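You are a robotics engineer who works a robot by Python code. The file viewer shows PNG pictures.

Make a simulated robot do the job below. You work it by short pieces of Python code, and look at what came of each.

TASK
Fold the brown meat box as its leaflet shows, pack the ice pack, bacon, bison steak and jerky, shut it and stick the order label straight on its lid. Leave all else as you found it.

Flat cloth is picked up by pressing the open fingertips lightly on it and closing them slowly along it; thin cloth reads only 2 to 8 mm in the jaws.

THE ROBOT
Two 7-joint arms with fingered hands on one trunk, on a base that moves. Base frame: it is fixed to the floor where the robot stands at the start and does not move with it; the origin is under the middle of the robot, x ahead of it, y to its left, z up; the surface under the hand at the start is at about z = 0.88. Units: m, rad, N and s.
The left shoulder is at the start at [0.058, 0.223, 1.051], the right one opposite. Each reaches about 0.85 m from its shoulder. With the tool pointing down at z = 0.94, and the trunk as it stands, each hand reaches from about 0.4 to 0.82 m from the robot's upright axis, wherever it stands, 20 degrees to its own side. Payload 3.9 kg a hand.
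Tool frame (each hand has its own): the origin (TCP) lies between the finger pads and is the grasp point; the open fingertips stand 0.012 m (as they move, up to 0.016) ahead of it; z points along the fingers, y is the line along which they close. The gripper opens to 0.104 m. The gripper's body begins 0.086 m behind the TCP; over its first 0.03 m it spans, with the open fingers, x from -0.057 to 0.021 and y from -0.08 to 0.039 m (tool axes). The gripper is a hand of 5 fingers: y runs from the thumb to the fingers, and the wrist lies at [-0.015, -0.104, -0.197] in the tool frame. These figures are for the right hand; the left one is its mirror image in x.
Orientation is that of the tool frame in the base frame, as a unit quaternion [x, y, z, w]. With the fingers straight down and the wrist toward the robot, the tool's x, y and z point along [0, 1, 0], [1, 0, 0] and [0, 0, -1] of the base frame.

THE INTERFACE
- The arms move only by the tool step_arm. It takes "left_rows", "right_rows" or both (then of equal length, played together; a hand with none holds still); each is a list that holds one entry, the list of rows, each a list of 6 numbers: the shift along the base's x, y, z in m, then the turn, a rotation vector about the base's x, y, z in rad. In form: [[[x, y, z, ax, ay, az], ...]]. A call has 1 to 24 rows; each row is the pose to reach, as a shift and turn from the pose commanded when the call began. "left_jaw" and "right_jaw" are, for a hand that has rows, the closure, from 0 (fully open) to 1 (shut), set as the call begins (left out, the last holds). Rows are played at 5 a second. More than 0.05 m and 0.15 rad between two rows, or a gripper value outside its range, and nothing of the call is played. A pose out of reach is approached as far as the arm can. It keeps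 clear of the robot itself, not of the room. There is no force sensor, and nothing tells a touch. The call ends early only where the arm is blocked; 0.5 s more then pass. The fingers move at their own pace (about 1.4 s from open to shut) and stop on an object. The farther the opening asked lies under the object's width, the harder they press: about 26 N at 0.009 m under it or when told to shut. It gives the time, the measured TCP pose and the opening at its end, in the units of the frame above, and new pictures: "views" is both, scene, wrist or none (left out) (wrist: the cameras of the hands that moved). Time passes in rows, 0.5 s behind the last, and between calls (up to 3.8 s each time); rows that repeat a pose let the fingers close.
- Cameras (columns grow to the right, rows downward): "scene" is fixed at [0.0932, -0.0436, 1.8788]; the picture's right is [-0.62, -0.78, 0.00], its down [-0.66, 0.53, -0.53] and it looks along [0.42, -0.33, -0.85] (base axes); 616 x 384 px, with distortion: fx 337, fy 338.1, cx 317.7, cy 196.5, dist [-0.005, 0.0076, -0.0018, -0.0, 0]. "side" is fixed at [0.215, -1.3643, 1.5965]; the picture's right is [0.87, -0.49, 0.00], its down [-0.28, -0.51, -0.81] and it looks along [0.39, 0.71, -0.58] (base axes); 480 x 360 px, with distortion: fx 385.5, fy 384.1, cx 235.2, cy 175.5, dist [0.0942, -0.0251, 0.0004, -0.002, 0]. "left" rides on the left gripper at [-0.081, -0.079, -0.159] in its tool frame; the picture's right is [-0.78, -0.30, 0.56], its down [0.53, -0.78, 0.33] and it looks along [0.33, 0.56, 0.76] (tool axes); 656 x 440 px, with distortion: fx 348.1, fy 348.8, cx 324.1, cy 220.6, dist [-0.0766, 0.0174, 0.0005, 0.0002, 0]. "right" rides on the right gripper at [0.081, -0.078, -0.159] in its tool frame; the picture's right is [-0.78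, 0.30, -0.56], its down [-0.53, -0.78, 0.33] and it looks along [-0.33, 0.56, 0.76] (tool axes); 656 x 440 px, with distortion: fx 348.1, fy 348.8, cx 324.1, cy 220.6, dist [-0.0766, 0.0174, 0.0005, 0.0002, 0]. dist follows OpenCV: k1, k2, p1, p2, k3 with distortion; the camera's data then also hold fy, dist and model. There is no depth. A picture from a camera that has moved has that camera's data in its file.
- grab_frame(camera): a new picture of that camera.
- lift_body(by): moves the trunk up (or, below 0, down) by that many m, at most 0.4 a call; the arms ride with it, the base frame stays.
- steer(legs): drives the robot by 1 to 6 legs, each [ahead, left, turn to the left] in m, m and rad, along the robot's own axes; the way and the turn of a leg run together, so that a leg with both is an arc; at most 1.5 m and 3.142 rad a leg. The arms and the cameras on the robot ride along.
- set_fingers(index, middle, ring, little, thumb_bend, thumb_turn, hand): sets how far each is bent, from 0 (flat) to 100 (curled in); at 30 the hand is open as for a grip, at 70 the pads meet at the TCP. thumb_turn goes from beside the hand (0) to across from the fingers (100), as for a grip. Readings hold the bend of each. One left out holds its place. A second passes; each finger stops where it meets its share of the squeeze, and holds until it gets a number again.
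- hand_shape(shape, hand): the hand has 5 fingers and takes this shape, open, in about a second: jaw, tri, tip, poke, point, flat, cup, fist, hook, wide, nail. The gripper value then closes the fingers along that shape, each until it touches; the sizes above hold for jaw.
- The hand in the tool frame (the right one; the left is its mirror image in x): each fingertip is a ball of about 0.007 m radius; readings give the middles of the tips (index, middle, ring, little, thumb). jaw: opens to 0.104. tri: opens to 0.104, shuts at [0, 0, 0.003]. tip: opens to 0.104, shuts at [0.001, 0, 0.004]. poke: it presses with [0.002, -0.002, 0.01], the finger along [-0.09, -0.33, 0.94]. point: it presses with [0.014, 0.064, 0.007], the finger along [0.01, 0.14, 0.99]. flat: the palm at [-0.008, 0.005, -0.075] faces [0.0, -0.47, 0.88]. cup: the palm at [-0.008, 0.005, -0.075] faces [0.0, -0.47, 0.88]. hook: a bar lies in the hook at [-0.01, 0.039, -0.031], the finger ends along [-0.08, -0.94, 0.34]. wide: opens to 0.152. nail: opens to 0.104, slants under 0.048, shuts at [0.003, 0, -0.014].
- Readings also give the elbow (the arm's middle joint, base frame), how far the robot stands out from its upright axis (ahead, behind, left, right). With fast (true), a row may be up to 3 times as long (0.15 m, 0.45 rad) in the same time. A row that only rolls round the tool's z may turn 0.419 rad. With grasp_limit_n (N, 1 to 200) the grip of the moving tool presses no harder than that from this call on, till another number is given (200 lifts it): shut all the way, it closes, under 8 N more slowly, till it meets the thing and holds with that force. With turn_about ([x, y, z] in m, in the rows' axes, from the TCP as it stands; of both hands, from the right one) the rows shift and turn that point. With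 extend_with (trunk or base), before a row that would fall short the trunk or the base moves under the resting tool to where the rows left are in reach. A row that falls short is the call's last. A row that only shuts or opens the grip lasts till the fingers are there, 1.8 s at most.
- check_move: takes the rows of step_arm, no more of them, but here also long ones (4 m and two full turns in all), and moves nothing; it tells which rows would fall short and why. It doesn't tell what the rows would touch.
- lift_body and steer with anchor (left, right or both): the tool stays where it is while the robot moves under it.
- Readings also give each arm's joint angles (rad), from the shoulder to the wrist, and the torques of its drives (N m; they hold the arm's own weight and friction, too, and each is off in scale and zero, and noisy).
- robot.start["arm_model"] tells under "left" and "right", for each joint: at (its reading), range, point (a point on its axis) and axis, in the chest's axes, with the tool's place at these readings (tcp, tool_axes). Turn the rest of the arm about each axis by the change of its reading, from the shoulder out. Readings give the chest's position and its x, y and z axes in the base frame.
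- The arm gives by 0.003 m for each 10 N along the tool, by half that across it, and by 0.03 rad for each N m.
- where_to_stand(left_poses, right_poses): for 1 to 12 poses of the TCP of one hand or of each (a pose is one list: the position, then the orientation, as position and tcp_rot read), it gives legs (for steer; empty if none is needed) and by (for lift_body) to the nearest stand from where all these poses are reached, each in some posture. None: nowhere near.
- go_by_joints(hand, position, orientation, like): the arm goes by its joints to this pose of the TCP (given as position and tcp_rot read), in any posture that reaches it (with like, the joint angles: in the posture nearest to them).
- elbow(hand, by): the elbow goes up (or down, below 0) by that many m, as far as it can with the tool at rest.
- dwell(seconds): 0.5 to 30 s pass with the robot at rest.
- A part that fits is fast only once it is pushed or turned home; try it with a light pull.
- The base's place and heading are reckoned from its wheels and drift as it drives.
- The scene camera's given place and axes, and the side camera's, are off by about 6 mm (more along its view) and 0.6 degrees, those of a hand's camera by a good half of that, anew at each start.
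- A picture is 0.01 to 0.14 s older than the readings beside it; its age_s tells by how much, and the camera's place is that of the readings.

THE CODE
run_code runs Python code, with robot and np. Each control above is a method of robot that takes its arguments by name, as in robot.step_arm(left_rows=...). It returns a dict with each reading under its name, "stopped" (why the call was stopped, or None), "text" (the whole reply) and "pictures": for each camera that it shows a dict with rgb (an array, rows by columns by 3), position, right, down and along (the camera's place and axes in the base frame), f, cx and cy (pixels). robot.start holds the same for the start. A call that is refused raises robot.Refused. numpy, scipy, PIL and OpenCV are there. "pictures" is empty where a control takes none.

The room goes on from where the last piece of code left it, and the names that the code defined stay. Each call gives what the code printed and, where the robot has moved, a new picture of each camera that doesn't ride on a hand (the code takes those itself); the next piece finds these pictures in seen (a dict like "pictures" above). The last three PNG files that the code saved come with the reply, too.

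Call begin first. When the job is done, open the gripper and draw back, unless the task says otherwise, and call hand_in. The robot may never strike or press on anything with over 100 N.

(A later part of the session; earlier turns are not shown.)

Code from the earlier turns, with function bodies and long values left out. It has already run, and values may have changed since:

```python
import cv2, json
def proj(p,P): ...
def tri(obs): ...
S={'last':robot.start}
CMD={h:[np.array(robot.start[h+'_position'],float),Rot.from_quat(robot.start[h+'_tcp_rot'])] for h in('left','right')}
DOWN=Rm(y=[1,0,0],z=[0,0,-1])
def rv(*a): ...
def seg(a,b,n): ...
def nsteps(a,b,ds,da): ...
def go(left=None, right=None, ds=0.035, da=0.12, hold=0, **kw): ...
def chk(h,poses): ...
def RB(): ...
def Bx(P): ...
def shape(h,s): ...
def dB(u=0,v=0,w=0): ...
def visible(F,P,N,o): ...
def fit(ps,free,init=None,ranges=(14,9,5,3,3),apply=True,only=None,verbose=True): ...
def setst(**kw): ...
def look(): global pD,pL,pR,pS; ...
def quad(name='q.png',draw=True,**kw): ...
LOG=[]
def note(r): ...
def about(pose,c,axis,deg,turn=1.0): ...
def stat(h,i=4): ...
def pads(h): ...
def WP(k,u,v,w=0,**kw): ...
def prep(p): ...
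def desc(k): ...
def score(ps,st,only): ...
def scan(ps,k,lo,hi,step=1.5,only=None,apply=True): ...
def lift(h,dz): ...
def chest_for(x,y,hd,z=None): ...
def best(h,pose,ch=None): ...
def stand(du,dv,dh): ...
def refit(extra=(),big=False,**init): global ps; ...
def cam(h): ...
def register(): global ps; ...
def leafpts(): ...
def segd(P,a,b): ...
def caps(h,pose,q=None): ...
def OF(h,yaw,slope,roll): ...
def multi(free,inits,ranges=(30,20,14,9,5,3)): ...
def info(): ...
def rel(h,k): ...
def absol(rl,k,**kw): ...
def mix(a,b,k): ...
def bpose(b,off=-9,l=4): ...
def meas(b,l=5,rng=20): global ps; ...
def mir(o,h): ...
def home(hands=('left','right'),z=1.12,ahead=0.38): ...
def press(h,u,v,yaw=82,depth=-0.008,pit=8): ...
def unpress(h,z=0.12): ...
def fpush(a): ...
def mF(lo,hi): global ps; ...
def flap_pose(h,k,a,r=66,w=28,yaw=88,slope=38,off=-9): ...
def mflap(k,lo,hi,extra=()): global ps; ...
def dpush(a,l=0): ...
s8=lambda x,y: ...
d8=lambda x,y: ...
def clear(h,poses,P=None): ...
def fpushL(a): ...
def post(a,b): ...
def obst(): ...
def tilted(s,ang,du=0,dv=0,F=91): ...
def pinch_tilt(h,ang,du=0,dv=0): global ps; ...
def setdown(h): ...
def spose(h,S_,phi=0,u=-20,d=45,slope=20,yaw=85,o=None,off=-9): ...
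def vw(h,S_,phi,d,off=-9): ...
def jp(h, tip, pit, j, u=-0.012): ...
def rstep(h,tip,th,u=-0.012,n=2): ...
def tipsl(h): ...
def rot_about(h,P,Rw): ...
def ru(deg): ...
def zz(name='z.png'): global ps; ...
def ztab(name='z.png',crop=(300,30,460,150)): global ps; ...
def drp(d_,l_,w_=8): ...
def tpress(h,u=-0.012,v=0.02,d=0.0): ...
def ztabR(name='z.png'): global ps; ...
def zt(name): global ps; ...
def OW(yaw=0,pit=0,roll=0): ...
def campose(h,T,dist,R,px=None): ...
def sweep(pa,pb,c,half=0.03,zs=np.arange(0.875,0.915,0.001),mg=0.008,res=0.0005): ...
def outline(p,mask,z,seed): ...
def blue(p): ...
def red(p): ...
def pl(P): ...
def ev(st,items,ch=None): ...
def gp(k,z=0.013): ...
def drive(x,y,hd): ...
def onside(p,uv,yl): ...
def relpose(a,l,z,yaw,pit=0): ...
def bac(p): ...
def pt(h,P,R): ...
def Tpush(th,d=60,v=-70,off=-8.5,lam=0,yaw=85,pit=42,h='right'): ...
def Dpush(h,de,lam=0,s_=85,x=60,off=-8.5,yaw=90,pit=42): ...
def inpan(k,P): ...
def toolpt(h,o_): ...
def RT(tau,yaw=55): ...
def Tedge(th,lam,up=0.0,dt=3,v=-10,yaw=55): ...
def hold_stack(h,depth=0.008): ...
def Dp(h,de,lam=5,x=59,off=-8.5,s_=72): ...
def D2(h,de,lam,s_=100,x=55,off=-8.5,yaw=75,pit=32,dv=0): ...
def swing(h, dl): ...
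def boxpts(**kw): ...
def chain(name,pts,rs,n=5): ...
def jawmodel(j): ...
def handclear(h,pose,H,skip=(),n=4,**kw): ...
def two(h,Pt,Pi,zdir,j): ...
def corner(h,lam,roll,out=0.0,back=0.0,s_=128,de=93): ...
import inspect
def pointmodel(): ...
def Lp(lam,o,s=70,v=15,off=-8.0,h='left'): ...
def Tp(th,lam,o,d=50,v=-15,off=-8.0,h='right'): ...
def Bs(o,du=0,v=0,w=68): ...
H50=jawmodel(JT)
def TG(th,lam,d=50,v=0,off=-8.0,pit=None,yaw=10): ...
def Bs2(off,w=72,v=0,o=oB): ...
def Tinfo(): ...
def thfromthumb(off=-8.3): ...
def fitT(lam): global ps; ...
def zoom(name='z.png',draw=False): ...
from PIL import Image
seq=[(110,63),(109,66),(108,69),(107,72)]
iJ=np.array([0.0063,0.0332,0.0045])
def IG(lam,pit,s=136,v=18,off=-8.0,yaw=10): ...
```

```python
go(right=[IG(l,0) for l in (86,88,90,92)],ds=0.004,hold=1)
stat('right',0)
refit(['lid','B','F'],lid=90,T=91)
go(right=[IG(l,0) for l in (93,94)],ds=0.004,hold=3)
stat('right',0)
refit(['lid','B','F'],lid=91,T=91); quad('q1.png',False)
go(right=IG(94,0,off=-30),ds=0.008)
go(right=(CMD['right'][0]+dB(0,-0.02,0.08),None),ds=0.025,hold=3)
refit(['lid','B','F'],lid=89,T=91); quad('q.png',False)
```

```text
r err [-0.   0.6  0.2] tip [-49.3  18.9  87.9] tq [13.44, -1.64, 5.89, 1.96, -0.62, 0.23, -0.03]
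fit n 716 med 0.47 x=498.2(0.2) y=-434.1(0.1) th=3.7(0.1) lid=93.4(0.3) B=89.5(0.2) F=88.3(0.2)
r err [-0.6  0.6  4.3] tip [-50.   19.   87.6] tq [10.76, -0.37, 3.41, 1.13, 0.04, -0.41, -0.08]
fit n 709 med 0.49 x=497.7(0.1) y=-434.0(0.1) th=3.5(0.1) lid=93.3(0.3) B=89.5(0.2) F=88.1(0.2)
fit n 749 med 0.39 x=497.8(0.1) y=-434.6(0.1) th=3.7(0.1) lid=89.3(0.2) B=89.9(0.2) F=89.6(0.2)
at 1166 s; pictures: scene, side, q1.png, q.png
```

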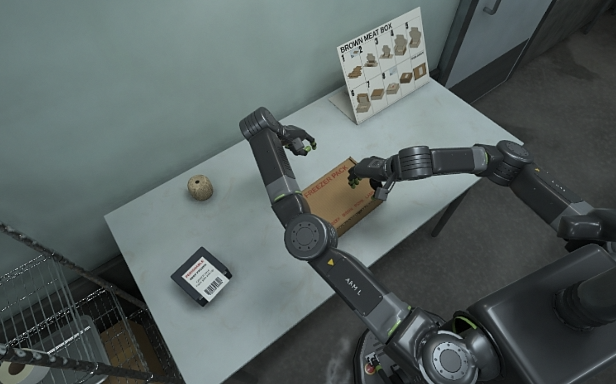

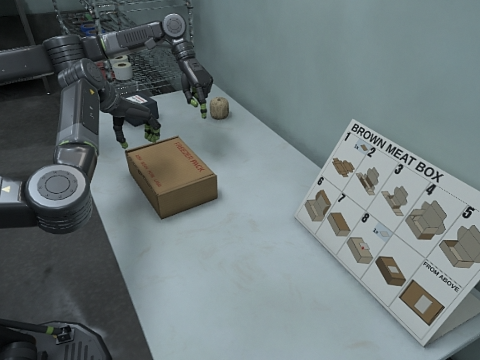

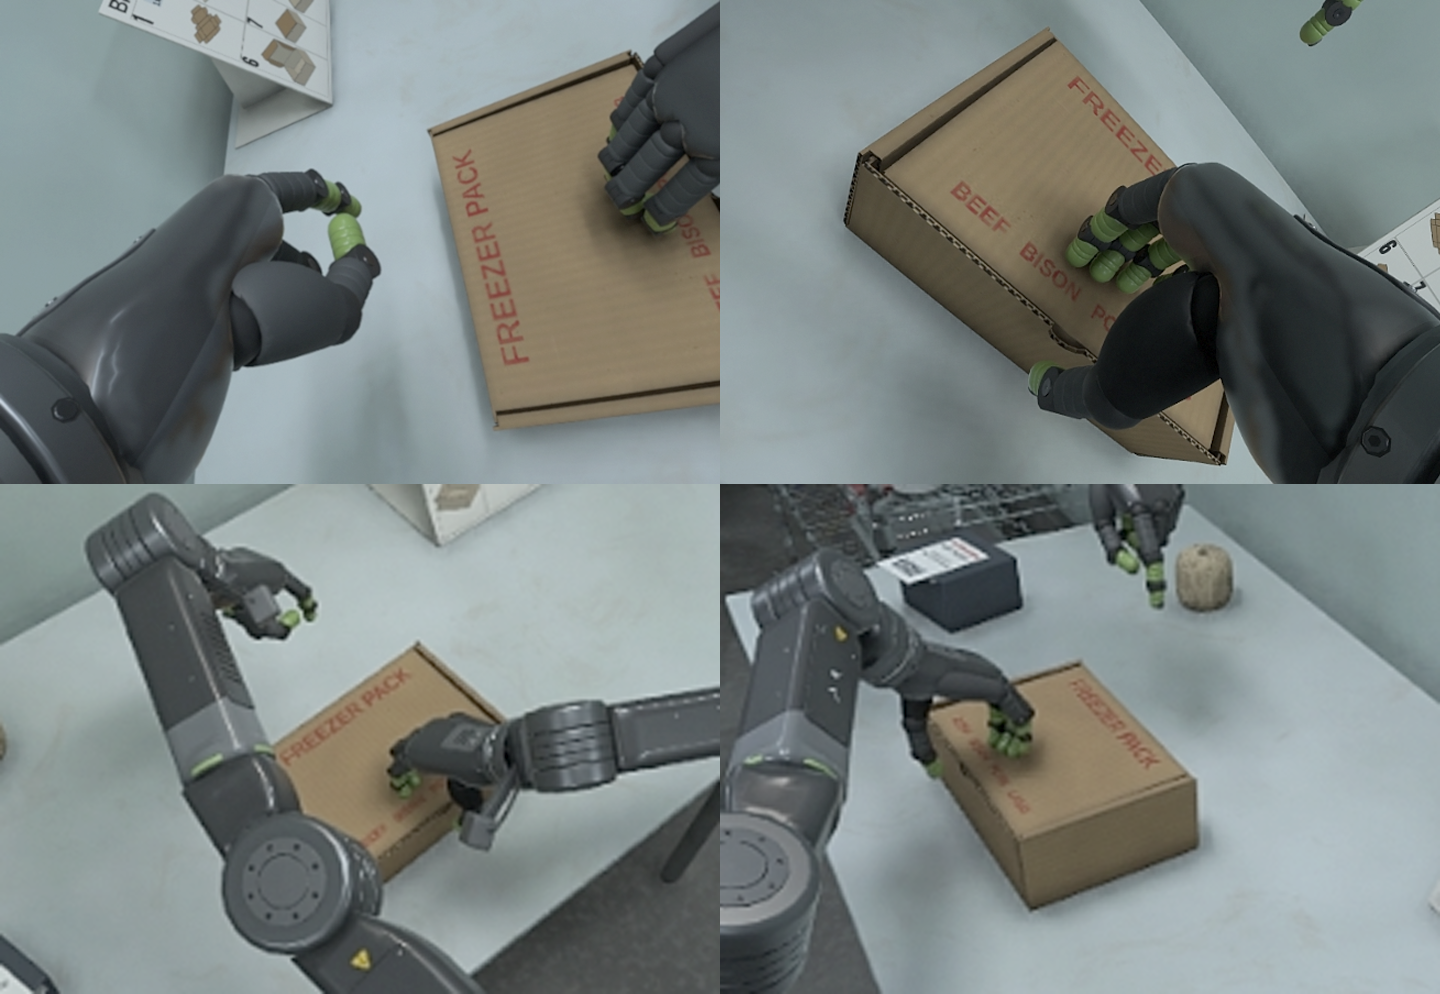

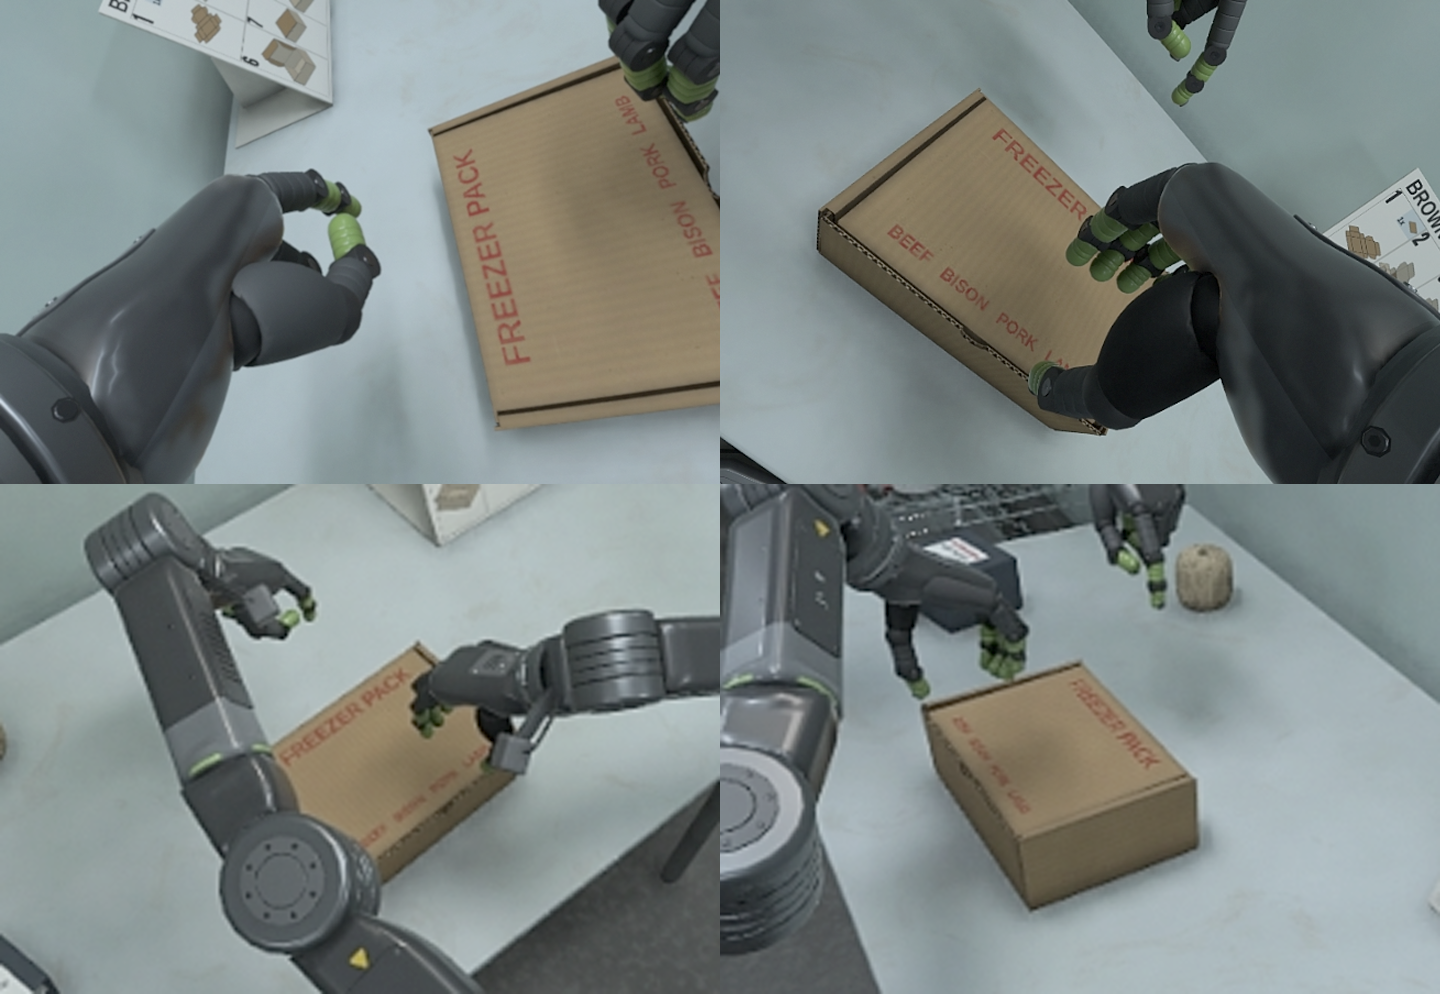

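```python
import os,glob
p0=look()
note(robot.dwell(seconds=10))
p1=look()
for a,b in zip(p0,p1):
    d=np.abs(cv2.GaussianBlur(a['rgb'].astype(np.float32),(0,0),1.2)-cv2.GaussianBlur(b['rgb'].astype(np.float32),(0,0),1.2)).max(2); print(a['hand'],d.max().round(1),(d>15).sum())
print(os.getcwd(),sorted(glob.glob('*.png')))
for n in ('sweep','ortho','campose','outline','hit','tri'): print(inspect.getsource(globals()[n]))
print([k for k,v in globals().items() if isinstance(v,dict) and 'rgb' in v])
```

```text
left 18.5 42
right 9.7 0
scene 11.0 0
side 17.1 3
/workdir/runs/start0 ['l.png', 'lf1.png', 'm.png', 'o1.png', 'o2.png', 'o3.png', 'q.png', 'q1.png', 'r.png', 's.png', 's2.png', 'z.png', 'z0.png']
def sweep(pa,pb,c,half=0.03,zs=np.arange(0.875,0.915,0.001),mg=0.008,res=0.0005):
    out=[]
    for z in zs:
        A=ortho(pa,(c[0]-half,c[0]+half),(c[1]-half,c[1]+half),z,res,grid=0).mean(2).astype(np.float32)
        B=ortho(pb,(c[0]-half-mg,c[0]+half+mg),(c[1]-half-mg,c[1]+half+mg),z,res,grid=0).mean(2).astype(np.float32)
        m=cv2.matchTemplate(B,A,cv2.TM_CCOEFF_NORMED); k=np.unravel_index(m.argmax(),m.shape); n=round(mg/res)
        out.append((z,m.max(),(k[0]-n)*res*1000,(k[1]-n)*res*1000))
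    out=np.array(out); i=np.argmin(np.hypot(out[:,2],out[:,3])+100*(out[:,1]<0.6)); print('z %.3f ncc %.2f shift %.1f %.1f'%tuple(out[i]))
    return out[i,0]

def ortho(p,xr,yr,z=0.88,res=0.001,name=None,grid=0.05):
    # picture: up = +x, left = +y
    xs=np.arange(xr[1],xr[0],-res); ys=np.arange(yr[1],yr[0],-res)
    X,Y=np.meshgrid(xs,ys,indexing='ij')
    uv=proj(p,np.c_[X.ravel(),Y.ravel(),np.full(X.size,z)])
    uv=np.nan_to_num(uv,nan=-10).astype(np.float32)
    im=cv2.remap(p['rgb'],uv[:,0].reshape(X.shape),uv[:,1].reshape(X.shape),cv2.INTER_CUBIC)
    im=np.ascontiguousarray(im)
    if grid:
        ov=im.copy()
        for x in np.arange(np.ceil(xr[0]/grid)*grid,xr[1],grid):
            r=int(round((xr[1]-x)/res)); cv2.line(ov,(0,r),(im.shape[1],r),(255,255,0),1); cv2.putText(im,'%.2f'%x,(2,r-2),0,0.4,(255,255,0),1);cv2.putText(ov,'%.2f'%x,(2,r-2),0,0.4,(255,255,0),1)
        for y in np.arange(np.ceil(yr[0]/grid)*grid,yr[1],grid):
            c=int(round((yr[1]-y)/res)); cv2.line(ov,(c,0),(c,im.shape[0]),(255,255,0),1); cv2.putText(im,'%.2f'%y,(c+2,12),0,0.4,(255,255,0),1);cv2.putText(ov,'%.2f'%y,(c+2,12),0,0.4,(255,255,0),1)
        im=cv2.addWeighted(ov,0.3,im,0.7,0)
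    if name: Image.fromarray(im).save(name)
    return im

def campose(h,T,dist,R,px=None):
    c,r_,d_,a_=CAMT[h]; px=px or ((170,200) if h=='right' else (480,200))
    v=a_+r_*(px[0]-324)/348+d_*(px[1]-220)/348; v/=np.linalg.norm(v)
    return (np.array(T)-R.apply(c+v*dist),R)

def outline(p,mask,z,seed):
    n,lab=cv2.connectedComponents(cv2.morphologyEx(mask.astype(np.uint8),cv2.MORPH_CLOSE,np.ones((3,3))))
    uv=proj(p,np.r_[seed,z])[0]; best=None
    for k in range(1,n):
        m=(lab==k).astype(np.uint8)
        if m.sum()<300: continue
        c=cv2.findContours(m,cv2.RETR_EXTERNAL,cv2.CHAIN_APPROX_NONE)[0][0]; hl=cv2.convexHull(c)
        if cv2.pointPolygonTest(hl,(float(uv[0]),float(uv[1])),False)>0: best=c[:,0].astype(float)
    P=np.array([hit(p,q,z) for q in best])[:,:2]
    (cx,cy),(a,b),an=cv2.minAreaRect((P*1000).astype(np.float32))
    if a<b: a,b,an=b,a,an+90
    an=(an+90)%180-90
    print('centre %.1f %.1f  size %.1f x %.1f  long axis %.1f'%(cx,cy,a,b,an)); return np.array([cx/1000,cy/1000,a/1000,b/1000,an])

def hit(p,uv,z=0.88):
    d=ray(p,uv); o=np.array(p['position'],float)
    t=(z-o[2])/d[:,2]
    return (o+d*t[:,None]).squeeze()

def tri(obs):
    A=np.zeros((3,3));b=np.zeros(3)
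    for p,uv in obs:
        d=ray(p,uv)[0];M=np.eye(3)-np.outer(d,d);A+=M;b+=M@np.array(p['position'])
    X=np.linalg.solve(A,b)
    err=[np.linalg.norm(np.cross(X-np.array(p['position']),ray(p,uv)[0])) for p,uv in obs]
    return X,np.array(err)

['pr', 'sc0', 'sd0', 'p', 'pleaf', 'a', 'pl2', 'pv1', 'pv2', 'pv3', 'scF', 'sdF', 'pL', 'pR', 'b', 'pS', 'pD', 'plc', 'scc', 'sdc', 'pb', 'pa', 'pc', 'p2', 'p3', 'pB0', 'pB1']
at 1176 s; pictures: scene, side
```

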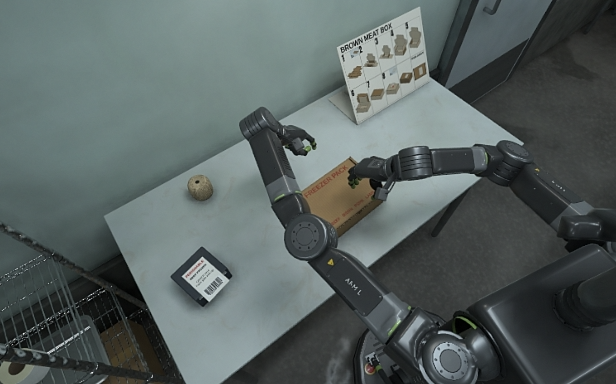

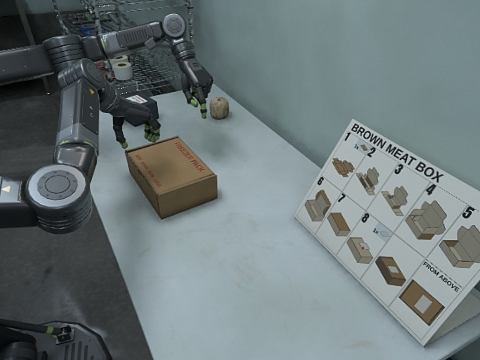

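```python
ims=[globals()[k]['rgb'] for k in ('pleaf','pl2','pv1','pv2','pv3','plc')]
print([(k,globals()[k]['hand'],np.round(globals()[k]['position'],2)) for k in ('pleaf','pl2','pv1','pv2','pv3','plc')])
ims=[cv2.resize(i,(656,440)) for i in ims]
Image.fromarray(np.vstack([np.hstack(ims[:2]),np.hstack(ims[2:4]),np.hstack(ims[4:])])).save('m.png')
```

```text
Traceback (most recent call last):
  File "code210", line 2, in <module>
    print([(k,globals()[k]['hand'],np.round(globals()[k]['position'],2)) for k in ('pleaf','pl2','pv1','pv2','pv3','plc')])
              ~~~~~~~~~~~~^^^^^^^^
KeyError: 'hand'
at 1176 s; pictures: none, as the robot has not moved
```

View /workdir/runs/start0/lf1.png

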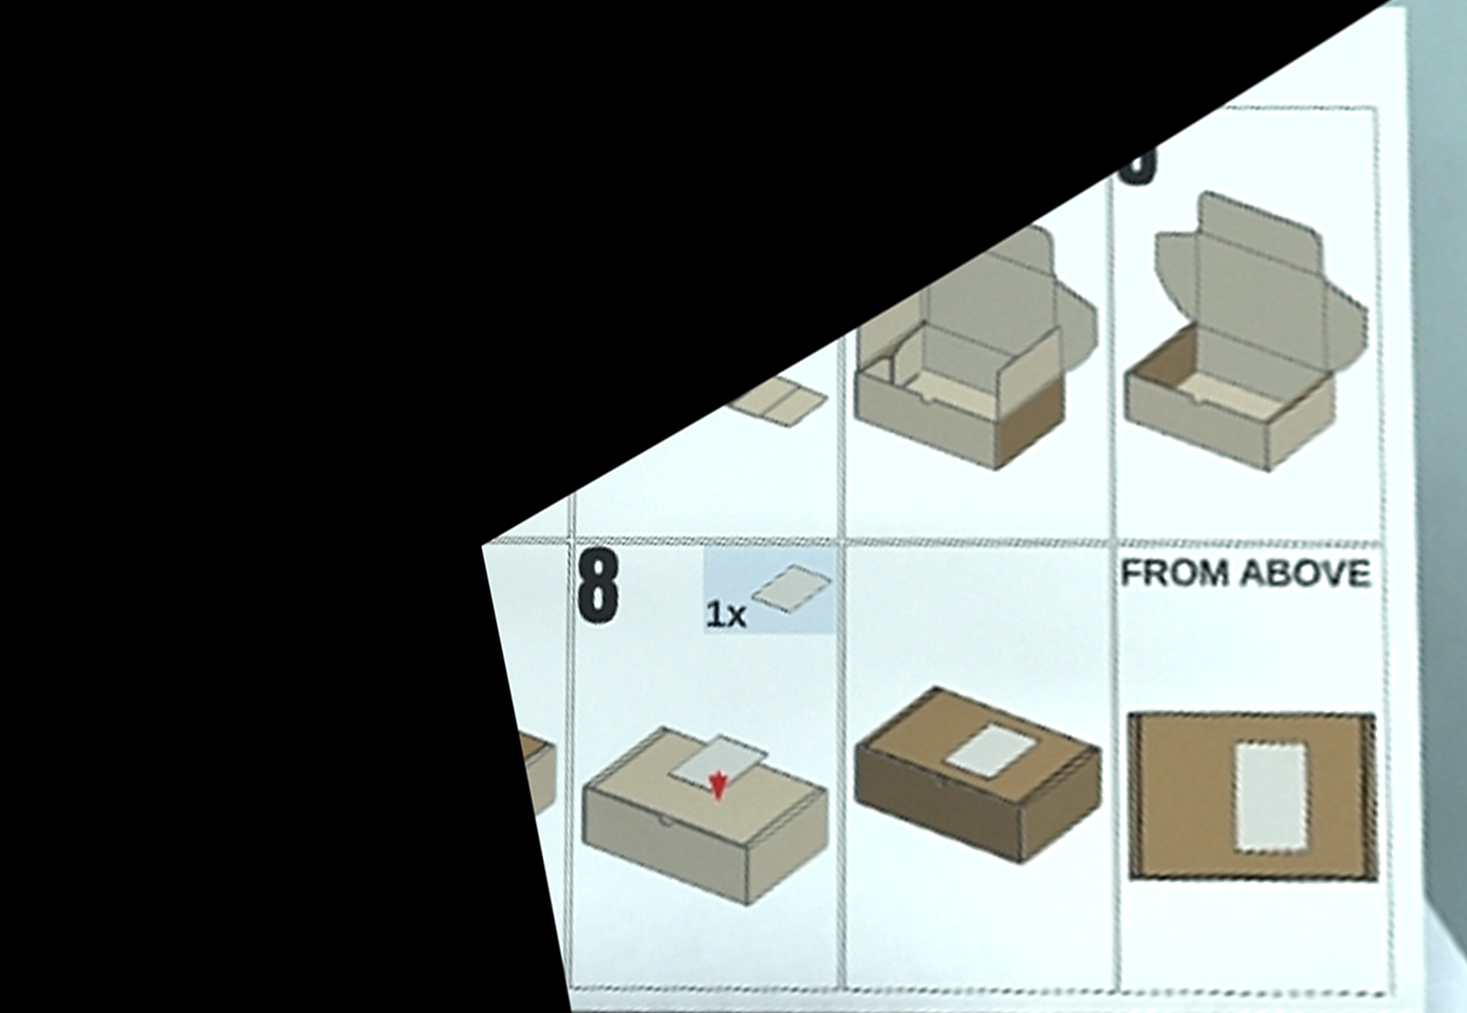

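```python
setst(lid=91,T=90,B=89.7,F=89,DL=89,DR=89)
print({h:[np.round(j['range'],2).tolist() for j in robot.start['arm_model'][h]['joints']] if 'joints' in robot.start['arm_model'][h] else robot.start['arm_model'][h] for h in('left',)})
```

```text
{'left': {'at': [2.21692, 0.22567, -1.2699, 1.23325, -1.81584, 1.75964, -2.18166], 'range': [[-1.15192, 2.96706], [-0.40143, 2.56563], [-2.56563, 2.56563], [0.03491, 2.51327], [-2.86234, 2.86234], [-2.00713, 2.00713], [-3.00197, 3.00197]], 'point': [[0.038, 0.1553, 0.0001], [0.0381, 0.2248, 0.0], [0.1144, 0.2469, 0.0578], [0.2925, 0.2797, 0.1999], [0.3313, 0.2124, 0.2609], [0.3826, 0.0472, 0.3721], [0.4226, 0.0471, 0.3345]], 'axis': [[-0.0003, -1.0, 0.0016], [-0.6035, 0.0015, 0.7973], [-0.7772, -0.2245, -0.5879], [0.6292, -0.2902, -0.721], [-0.2491, 0.8034, -0.5408], [0.5616, 0.5748, 0.5952], [-0.7282, 0.0018, 0.6853]], 'slides': [False, False, False, False, False, False, False], 'tcp': [0.5189, 0.0317, 0.1954], 'tool_axes': [[0.0003, 1.0, -0.0023], [0.9856, 0.0001, 0.1692], [0.1692, -0.0024, -0.9856]]}}
at 1176 s; pictures: none, as the robot has not moved
```

```python
def PU(yaw,tilt=0,roll=0): return OW(yaw,90-tilt)*rv(0,0,np.pi+np.radians(roll))   # palm up, tool z tilted down by tilt
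pk=np.array([0.4815,0.014,0.953])
print(PU(0).as_matrix().round(2))
for h in('left','right'):
    sg=1 if h=='left' else -1
    for du in(-0.55,-0.65,-0.75):
        for dv in(0.0,-0.15,-0.3):
            for dh in (0,):
                p=pk+rv(0,0,0.253).apply([du,dv*sg,0]); st=(p[0],p[1],0.253+dh)
                print(h,du,dv*sg,'PU',ev(st,[(h,(pk,PU(14.5,0))),(h,(pk+[0,0,0.06],PU(14.5,22)))]),'PD',ev(st,[(h,(pk,OW(14.5,65))),(h,(pk+[0,0,0.06],OW(14.5,65)))]))
```

```text
[[-0. -0.  1.]
 [-1. -0. -0.]
 [ 0. -1. -0.]]
left -0.55 0.0 PU [0.61 0.62] PD [0.44 0.4 ]
left -0.55 -0.15 PU [0.55 0.62] PD [0.57 0.56]
left -0.55 -0.3 PU [0.53 0.6 ] PD [0.69 0.58]
left -0.65 0.0 PU [0.54 0.52] PD [0.57 0.63]
left -0.65 -0.15 PU [0.88 0.85] PD [0.56 0.71]
left -0.65 -0.3 PU [0.86 0.67] PD [0.59 0.74]
left -0.75 0.0 PU [ 0.31 -1.  ] PD [0.31 0.44]
left -0.75 -0.15 PU [0.74 0.55] PD [0.53 0.67]
left -0.75 -0.3 PU [0.74 0.27] PD [0.33 0.58]
right -0.55 -0.0 PU [0.61 0.62] PD [0.44 0.41]
right -0.55 0.15 PU [0.56 0.63] PD [0.58 0.57]
right -0.55 0.3 PU [0.54 0.61] PD [0.68 0.6 ]
right -0.65 -0.0 PU [0.54 0.51] PD [0.57 0.62]
right -0.65 0.15 PU [0.88 0.86] PD [0.56 0.71]
right -0.65 0.3 PU [0.86 0.65] PD [0.58 0.73]
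right -0.75 -0.0 PU [ 0.3 -1. ] PD [0.29 0.43]
right -0.75 0.15 PU [0.73 0.53] PD [0.54 0.67]
right -0.75 0.3 PU [0.72 0.24] PD [0.31 0.55]
at 1176 s; pictures: none, as the robot has not moved
```

```python
go(left=(CMD['left'][0]+[0,0,0.05],None),right=(CMD['right'][0]+[0,0,0.05],None))
go(left=relpose(0.50,0.27,1.14,-40,10),right=relpose(0.48,-0.2,1.14,25,10))
print(S['last']['stopped'])
shape('left','jaw')
drive(-0.09,-0.29,0.25)
for h in('left','right'): print(np.round(S['last'][h+'_joint angles'],2),np.round(CMD[h][0],3))
ps=look(); Image.fromarray(np.hstack([ps[0]['rgb'],ps[1]['rgb']])).save('m.png')
```

```text
None
base [-0.0887, -0.2895, 0.244] None [0.574, 0.34, 0.592, 0.564]
[ 1.42  1.18 -1.09  1.8   1.66 -1.09 -0.09] [0.327 0.092 1.138]
[ 1.23  0.97 -0.82  2.05  1.19 -1.35  0.51] [ 0.425 -0.367  1.141]
at 1185 s; pictures: scene, side, m.png
```

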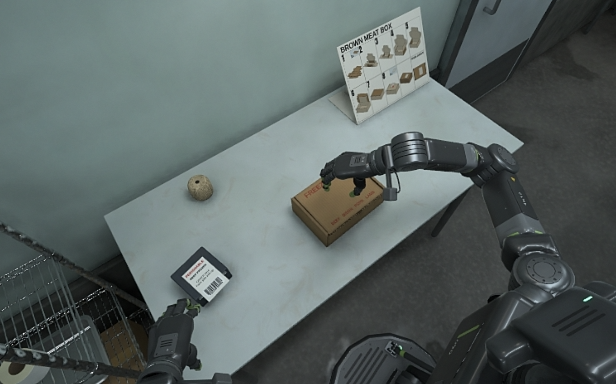

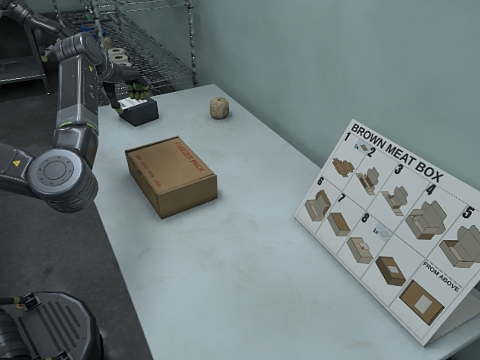

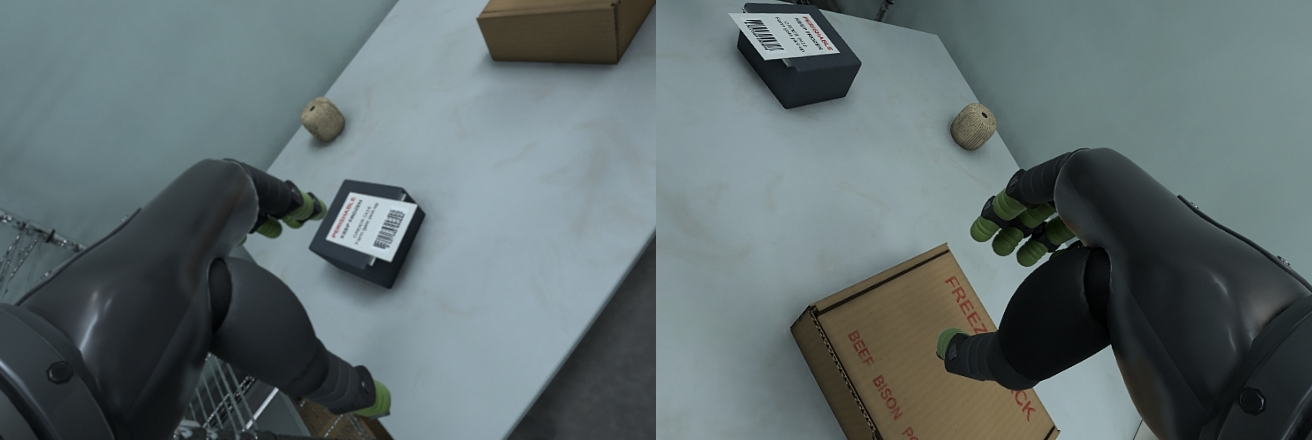

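```python
Tl=np.array([0.51,0.025,0.95])
cands=[]
for yaw in(30,45,60,75):
    for pit in(15,30,45):
        P=campose('right',Tl,0.27,OW(yaw,pit),px=(200,220)); cands.append((yaw,pit,np.round(P[0],3),ev(tuple(S['last']['robot x, y, heading']),[('right',P)])))
for c in cands: print(c)
for yaw in(-20,0,-45):
    for pit in(-10,5):
        P=campose('left',Tl,0.30,OW(yaw,pit),px=(450,220)); print('L',yaw,pit,np.round(P[0],3),ev(tuple(S['last']['robot x, y, heading']),[('left',P)]))
```

```text
(30, 15, array([ 0.494, -0.063,  1.022]), array([0.53]))
(30, 30, array([ 0.479, -0.071,  1.005]), array([0.62]))
(30, 45, array([ 0.469, -0.077,  0.984]), array([0.66]))
(45, 15, array([ 0.517, -0.064,  1.022]), array([0.57]))
(45, 30, array([ 0.505, -0.076,  1.005]), array([0.72]))
(45, 45, array([ 0.497, -0.084,  0.984]), array([0.67]))
(60, 15, array([ 0.54 , -0.059,  1.022]), array([0.52]))
(60, 30, array([ 0.531, -0.073,  1.005]), array([0.7]))
(60, 45, array([ 0.526, -0.084,  0.984]), array([0.67]))
(75, 15, array([ 0.56 , -0.048,  1.022]), array([-1]))
(75, 30, array([ 0.556, -0.065,  1.005]), array([0.51]))
(75, 45, array([ 0.553, -0.076,  0.984]), array([0.51]))
L -20 -10 [0.507 0.098 1.069] [0.52]
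L -20 5 [0.479 0.108 1.058] [1.08]
L 0 -10 [0.482 0.093 1.069] [0.86]
L 0 5 [0.452 0.093 1.058] [1.04]
L -45 -10 [0.538 0.093 1.069] [-1]
L -45 5 [0.517 0.114 1.058] [-1]
at 1185 s; pictures: none, as the robot has not moved
```

```python
PRv=campose('right',Tl,0.31,OW(50,35),px=(200,220)); PLv=campose('left',Tl,0.31,OW(-5,0),px=(450,220))
print(PRv[0],PLv[0])
go(left=PLv,right=[(PRv[0]+[0,-0.02,0.08],PRv[1]),PRv],ds=0.03,hold=2,jaw={'left':0.6})
ps=look()
def crop(p,P,r_,sz=700,g=0.8):
    c=proj(p,np.array([P]))[0]; x0=int(np.clip(c[0]-r_,0,p['rgb'].shape[1]-2*r_)); y0=int(np.clip(c[1]-r_,0,p['rgb'].shape[0]-2*r_))
    im=cv2.resize(p['rgb'][y0:y0+2*r_,x0:x0+2*r_],(sz,sz),interpolation=cv2.INTER_CUBIC); print('crop',x0,y0,'scale',sz/(2*r_)); return (255*(im/255.)**g).astype(np.uint8)
Image.fromarray(np.hstack([crop(ps[0],Tl,125,750),crop(ps[1],Tl,125,750)])).save('z.png')
Image.fromarray(np.hstack([ps[0]['rgb'],ps[1]['rgb']])).save('m.png')
```

```text
[ 0.4873 -0.1045  1.018 ] [0.4636 0.0965 1.0714]
crop 326 94 scale 3.0
crop 74 88 scale 3.0
at 1190 s; pictures: scene, side, z.png, m.png
```

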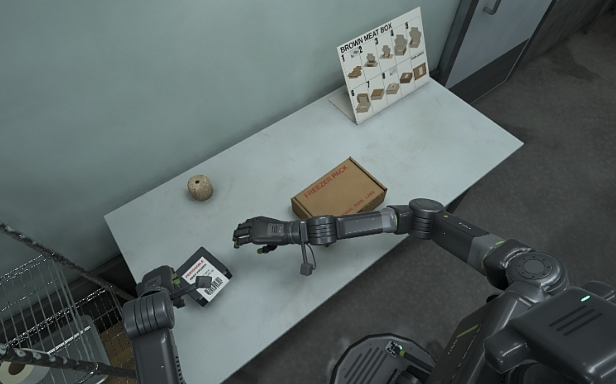

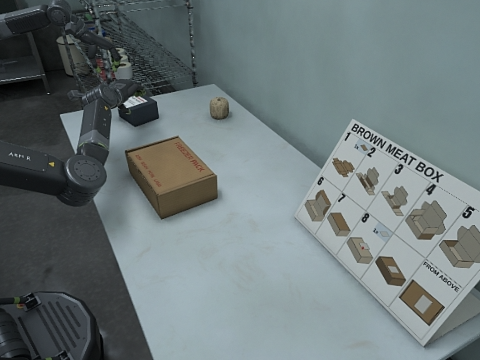

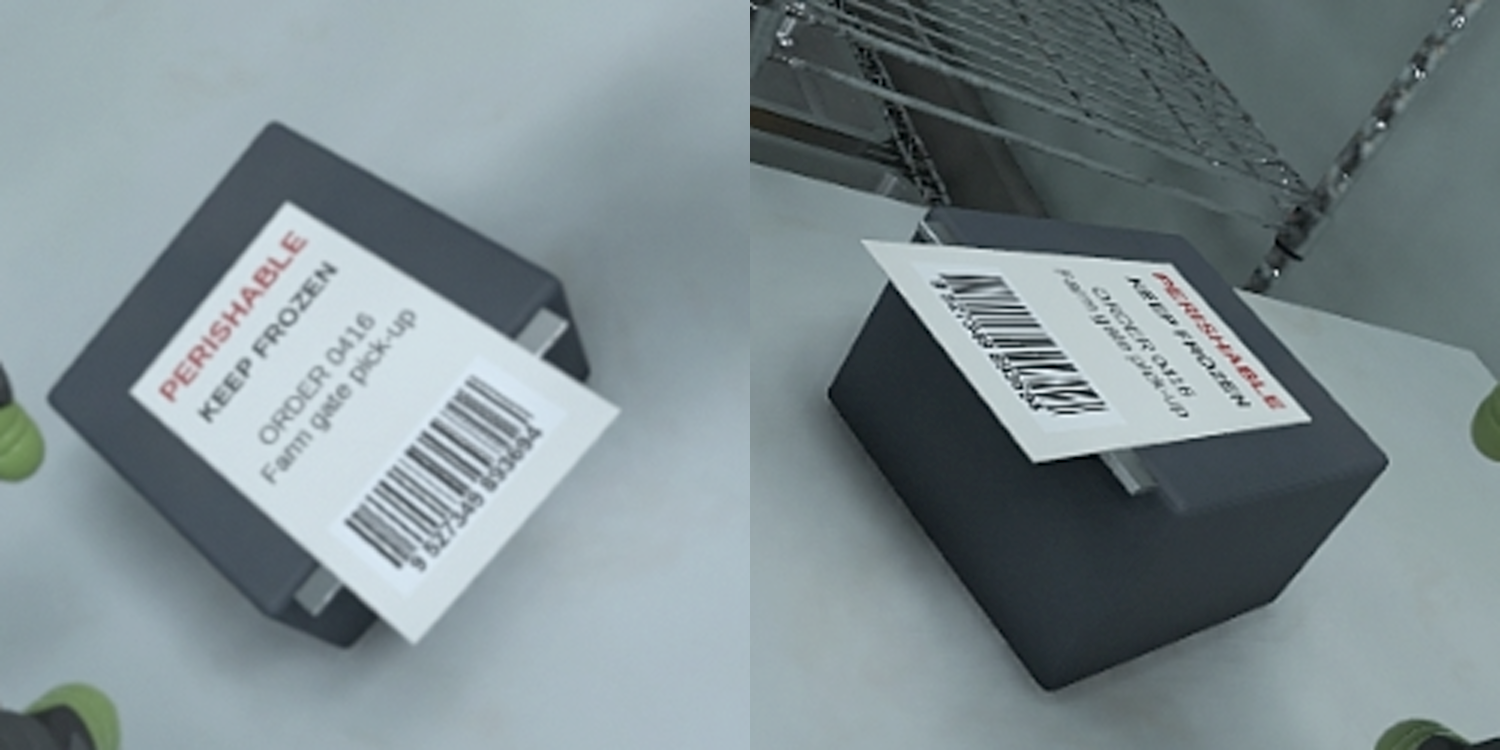

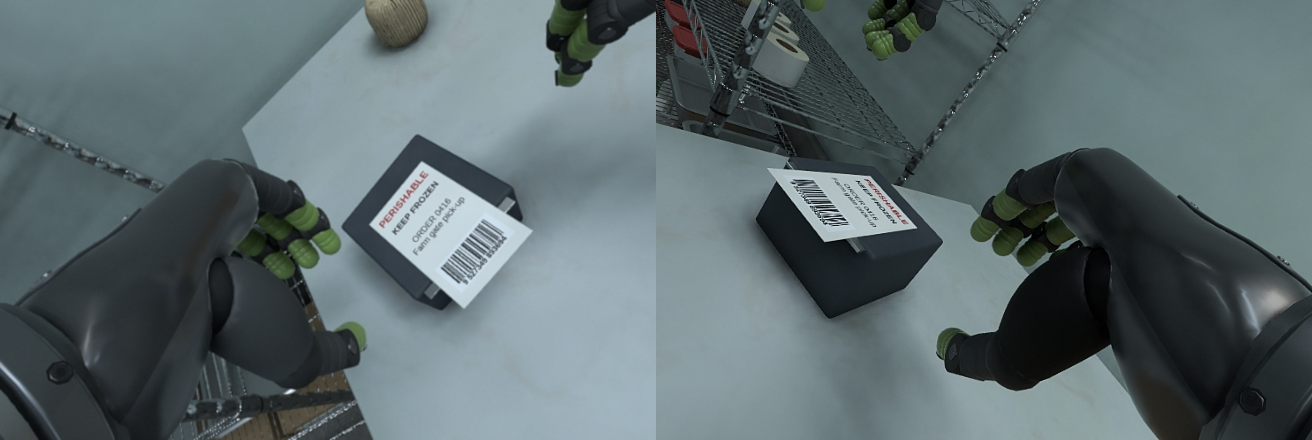

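```python
def uvL(x,y): return (326+(x+0.5)/3-0.5,94+(y+0.5)/3-0.5)
def uvR(x,y): return (74+(x-750+0.5)/3-0.5,88+(y+0.5)/3-0.5)
C={}
for k,a,b in [('BR',(287,201),(1312,421)),('BL',(130,392),(1171,264)),('FR',(621,410),(1034,462)),('FL',(414,644),(862,240)),('plF',(569,322),(1130,493)),('plB',(543,309),(1156,488)),('blkBR',(273,121),(1389,461)),('blkFRb',(592,378),(1047,690))]:
    X,e=tri([(ps[0],uvL(*a)),(ps[1],uvR(*b))]); C[k]=X; print(k,(X*1000).round(1),(e*1000).round(1))
ax=(C['BR']+C['BL']-C['FR']-C['FL'])/2; Ll=np.linalg.norm(ax); ax/=Ll; Wl=(np.linalg.norm(C['BR']-C['BL'])+np.linalg.norm(C['FR']-C['FL']))/2
Fm=(C['FR']+C['FL'])/2
print('len',Ll,'wid',Wl,'yaw',np.degrees(np.arctan2(ax[1],ax[0])),'ax',ax,'plate front from label front',(C['plF']-Fm)@ax,(C['plB']-Fm)@ax)
```

```text
BR [574.3  13.8 954. ] [0. 0.]
BL [554.8  88.2 953.7] [0.4 0.4]
FR [463.1 -16.1 954.2] [0.3 0.3]
FL [443.7  58.3 953.6] [0.6 0.6]
plF [489.5 -21.3 951.5] [0.7 0.7]
plB [497.2 -19.2 951.7] [0. 0.]
blkBR [604.3   0.6 952.2] [0.3 0.3]
blkFRb [499.6 -26.9 881.1] [1.5 1.5]
len 0.1151489712813249 wid 0.07689572776974898 yaw 15.043340992460363 ax [ 0.9657  0.2595 -0.0006] plate front from label front 0.023865845560148383 0.031879306985908344
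at 1190 s; pictures: none, as the robot has not moved
```

```python
print([k for k in LOG[-1] if k.startswith('left')])
seen_=set()
for l in LOG:
    for h in('left','right'):
        if h+'_fingertips' not in l: continue
        t=np.array(l[h+'_fingertips'])
        if abs(t[0,1]-t[4,1])<0.022 and t[0,2]>-0.005:
            key=(h,)+tuple((t[:,1]*250).round())
            if key not in seen_ and len(seen_)<14: seen_.add(key); print(h,(t*1000).round(1).tolist(),l.get(h+'_opening'))
```

```text
['left_position', 'left_tcp_rot', 'left_opening', 'left_shape', 'left_bend', 'left_fingertips', 'left_joint angles', 'left_joint torques', 'left_elbow', "left joints allow a turn about the tool's z of"]
left [[-6.9, 68.9, -1.5], [11.6, 81.3, 0.5], [28.1, 66.0, -1.8], [54.3, 73.3, -32.7], [-39.9, 56.2, -44.7]] 0.041
left [[-6.1, 73.7, -3.6], [11.7, 85.0, -4.0], [30.2, 70.1, -5.0], [54.3, 73.3, -32.7], [-39.9, 56.2, -44.7]] 0.0404
left [[-8.8, 68.1, -0.5], [9.9, 83.2, -1.8], [29.1, 68.6, -2.9], [54.3, 73.3, -32.7], [-39.9, 56.2, -44.7]] 0.0403
right [[6.7, 68.0, -1.2], [-11.0, 78.3, 0.1], [-29.2, 70.8, -3.1], [-53.3, 70.6, -30.3], [41.0, 57.6, -48.1]] 0.0439
right [[7.6, 71.1, -3.2], [-11.0, 78.3, 0.1], [-29.2, 70.8, -3.1], [-53.3, 70.6, -30.3], [41.0, 57.6, -48.1]] 0.043
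right [[7.8, 72.8, -3.3], [-11.7, 78.7, -1.3], [-28.1, 68.6, -3.9], [-53.3, 70.6, -30.3], [41.0, 57.6, -48.1]] 0.0427
right [[7.7, 71.2, -3.5], [-11.2, 75.3, 0.9], [-27.7, 70.5, -2.4], [-53.3, 70.6, -30.3], [41.0, 57.6, -48.1]] 0.0427
right [[6.7, 70.0, -3.4], [-11.3, 77.9, -1.4], [-29.0, 69.0, -2.1], [-53.3, 70.6, -30.3], [40.8, 57.8, -48.6]] 0.0438
right [[10.7, 74.5, -4.0], [-9.5, 79.7, -2.2], [-21.0, 70.4, -4.6], [-53.3, 70.6, -30.3], [41.2, 56.9, -48.1]] 0.0408
right [[7.2, 73.0, -3.6], [-11.4, 80.2, -1.5], [-34.7, 74.7, -5.3], [-53.3, 70.6, -30.3], [41.0, 56.8, -48.6]] 0.043
right [[7.0, 69.3, -2.9], [-10.3, 77.8, 0.2], [-28.9, 68.8, -2.4], [-53.3, 70.6, -30.3], [40.2, 56.8, -47.9]] 0.0436
left [[-6.4, 2.0, 4.2], [10.7, 3.2, 3.1], [27.9, 3.1, -0.3], [42.7, 0.7, -12.2], [-1.4, -8.8, 2.6]] 0.0
left [[-6.2, 4.0, 3.2], [10.7, 3.2, 3.1], [26.5, 1.9, 0.0], [42.7, 0.7, -12.2], [-0.5, -8.1, 1.8]] 0.0
right [[1.9, 4.9, 3.6], [-9.3, -3.4, -42.1], [-25.0, -6.7, -51.7], [-38.6, -9.3, -57.1], [7.8, -1.4, -39.8]] 0.0
at 1190 s; pictures: none, as the robot has not moved
```

```python
n=0
for l in LOG:
    for h in('left','right'):
        if l.get(h+'_shape') in('tri','tip') :
            t=np.array(l[h+'_fingertips']); key=(h,l[h+'_shape'],round(l[h+'_opening']*100))
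            if key not in seen_: seen_.add(key); print(h,l[h+'_shape'],(t*1000).round(1).tolist(),l.get(h+'_opening'),l[h+'_bend'])
yawL=15.0; axL=np.array([np.cos(np.radians(yawL)),np.sin(np.radians(yawL)),0]); Fm[2]=0.9538
Ppre=(Fm-axL*0.10+[0,0,0.10],PU(yawL,10)); m,q=best('left',Ppre); print(m,np.round(q,2),np.round(S['last']['left_joint angles'],2))
m2,q2=best('left',(Fm,PU(yawL,0))); print(m2,np.round(q2,2))
```

```text
left tri [[-8.9, 51.2, 4.8], [10.9, 52.7, 5.0], [23.9, -9.6, -51.6], [36.4, -9.2, -58.4], [0.6, -50.4, 3.7]] 0.0967 [33.0, 34.0, 93.0, 94.0, 31.0, 99.0]
left tri [[-8.8, 28.2, 3.8], [8.8, 28.0, 4.2], [25.2, -7.3, -54.9], [35.8, -8.7, -61.8], [0.2, -29.9, 4.3]] 0.0419 [54.0, 54.0, 95.0, 96.0, 54.0, 100.0]
left tri [[-6.3, 5.1, 2.5], [9.1, 3.6, 3.8], [24.7, -6.2, -63.4], [37.3, -6.2, -69.1], [-0.6, -7.2, 1.5]] 0.0005 [71.0, 71.0, 100.0, 100.0, 69.0, 100.0]
0.31137748815854627 [ 1.92  0.72 -2.08  2.2   0.8  -1.21 -1.4 ] [ 1.48  0.73 -1.26  1.3   1.29 -1.16  0.22]
0.744628375453116 [ 1.25  0.67 -1.67  1.77  0.28 -1.11 -1.61]
at 1190 s; pictures: none, as the robot has not moved
```

```python
shape('left','tri')
A0=np.array([0.37,0.03,1.10])
wp=[(A0,OW(0,25)),(A0,OW(8,50)*rv(0,0,-np.radians(45))),(A0,OW(15,70)*rv(0,0,-np.radians(90))),(A0+[0,-0.01,-0.01],OW(15,85)*rv(0,0,-np.radians(135))),(Fm-axL*0.08+[0,0,0.07],PU(yawL,0))]
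path=[];cur=CMD['left']
for w_ in wp:
    path+=seg(cur,w_,max(2,nsteps(cur,w_,0.05,0.25))); cur=w_
print(len(path)); print(chk('left',path[:24])[:300]); 
clear('left',path[::2])
```

```text
19
every row is in reach
left fingertips at the last pose, as now bent (base frame): [[0.378, 0.01, 0.966], [0.383, -0.008, 0.966], [0.331, -0.038, 1.032], [0.328, -0.05, 1.034], [0.379, 0.001, 1.084]]
ikerr 0.0000 marg 0.89 clear palmI 0.182 low 0.255
ikerr 0.0000 marg 0.38 clear palmL 0.214 low 0.243
ikerr 0.0000 marg 0.26 clear palmL 0.213 low 0.204
ikerr 0.0000 marg 0.27 clear palmL 0.208 low 0.156
ikerr 0.0002 marg 0.09 clear palmL 0.197 low 0.120
ikerr 0.0001 marg 0.01 clear palmL 0.185 low 0.057
ikerr 0.0001 marg 0.04 clear palmL 0.172 low 0.033
ikerr 0.0001 marg 0.03 clear palmL 0.163 low 0.011
ikerr 0.0001 marg 0.00 clear palmL 0.148 low -0.019
ikerr 0.0000 marg 0.03 clear palmI 0.136 low -0.012
at 1191 s; pictures: scene, side
```

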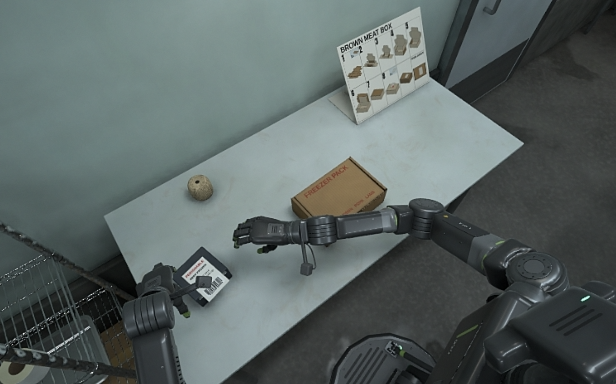

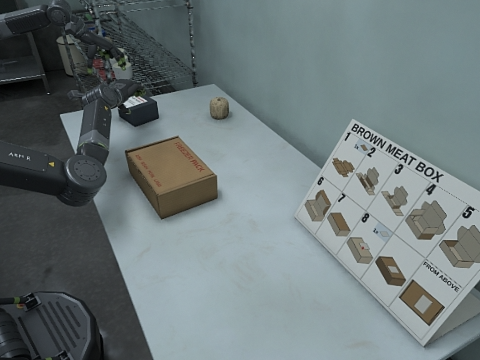

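```python
A0=np.array([0.42,0.04,1.11])
wp=[(A0,OW(0,25)),(A0,OW(8,50)*rv(0,0,-np.radians(45))),(A0,OW(15,70)*rv(0,0,-np.radians(90))),(A0+[0,-0.01,-0.01],OW(15,85)*rv(0,0,-np.radians(135))),(Fm-axL*0.05+[0,0,0.11],PU(yawL,0))]
for i,w_ in enumerate(wp):
    r=go(left=w_,ds=0.03,da=0.13,**({'jaw':{'left':0.62}} if i==0 else {}))
    print(np.round(r['left_joint angles'],2),r['left_elbow'],r['stopped'],r['bad'])
    if r['bad']: break
ps=look(); Image.fromarray(np.hstack([ps[0]['rgb'],ps[1]['rgb']])).save('m.png')
```

```text
[ 1.33  0.97 -1.19  1.94  0.74 -0.96  0.87] [0.001, 0.2246, 1.1876] None False
[ 1.03  0.71 -1.09  2.07 -0.14 -1.6   1.89] [0.0431, 0.1792, 1.0972] None False
[ 0.83  0.36 -0.84  1.91 -0.48 -1.91  2.46] [0.0783, 0.085, 1.0238] None False
[ 0.61  0.07 -0.47  1.94 -0.53 -1.76  2.9 ] [0.0625, -0.0097, 0.9686] None False
!! left hand out of reach, approached as far as the arm can row 6 (row 6: the arm would meet the robot's body; short by 0.006 m and 0.105 rad)
[ 0.45 -0.19 -0.16  2.05 -0.39 -1.61  3.02] [0.0392, -0.1018, 0.948] None True
at 1200 s; pictures: scene, side, m.png
```

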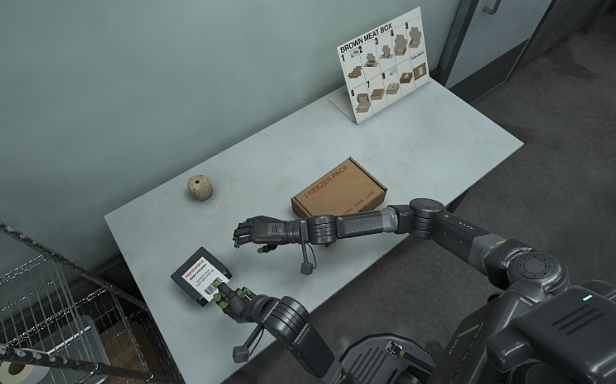

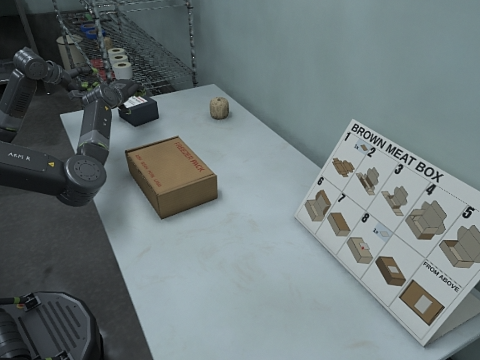

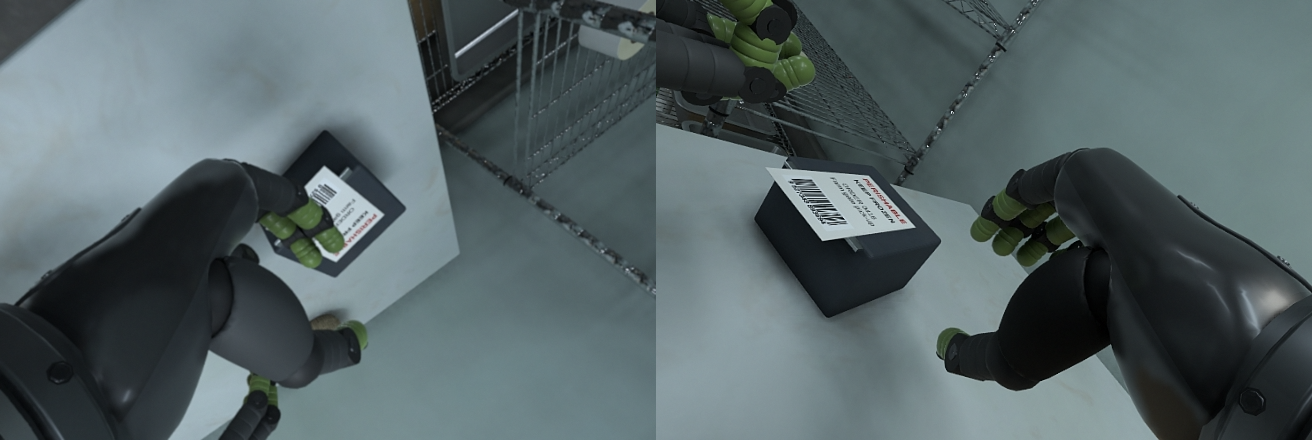

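```python
for w_ in wp[3::-1]:
    r=go(left=w_,ds=0.03,da=0.13)
    print(np.round(r['left_joint angles'],2),r['left_elbow'],r['bad'])
    if r['bad']: break
wp2=[(A0,OW(0,40)*rv(0,0,np.radians(45))),(A0,OW(5,55)*rv(0,0,np.radians(90))),(A0+[0,-0.01,-0.02],OW(10,70)*rv(0,0,np.radians(135))),(Fm-axL*0.04+[0,0,0.11],PU(yawL,5))]
path=[];cur=CMD['left']
for w_ in wp2:
    path+=seg(cur,w_,max(2,nsteps(cur,w_,0.05,0.25))); cur=w_
print(len(path)); print(chk('left',path[:24])[:300]); clear('left',path[::2])
```

```text
[ 0.6   0.06 -0.44  1.95 -0.54 -1.74  2.87] [0.0573, -0.0165, 0.9614] False
[ 0.7   0.24 -0.67  1.91 -0.64 -1.81  2.3 ] [0.0632, 0.0451, 0.9904] False
[ 0.79  0.58 -0.79  2.07 -0.26 -1.55  1.64] [0.0334, 0.1397, 1.0364] False
[ 1.11  0.89 -0.89  1.94  0.72 -1.08  0.72] [0.0052, 0.2125, 1.139] False
16
every row is in reach
left fingertips at the last pose, as now bent (base frame): [[0.413, 0.02, 1.036], [0.418, 0.003, 1.036], [0.367, -0.027, 1.075], [0.364, -0.04, 1.078], [0.419, 0.013, 1.091]]
ikerr 0.0001 marg 0.59 clear palmI 0.214 low 0.196
ikerr 0.0000 marg 0.65 clear palmI 0.211 low 0.214
ikerr 0.0001 marg 0.72 clear palmI 0.206 low 0.226
ikerr 0.0000 marg 0.76 clear palmI 0.198 low 0.227
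ikerr 0.0001 marg 0.75 clear palmI 0.184 low 0.228
ikerr 0.0001 marg 0.68 clear palmI 0.164 low 0.208
ikerr 0.0001 marg 0.59 clear palmI 0.146 low 0.181
ikerr 0.0000 marg 0.51 clear palmI 0.130 low 0.155
at 1209 s; pictures: scene, side
```

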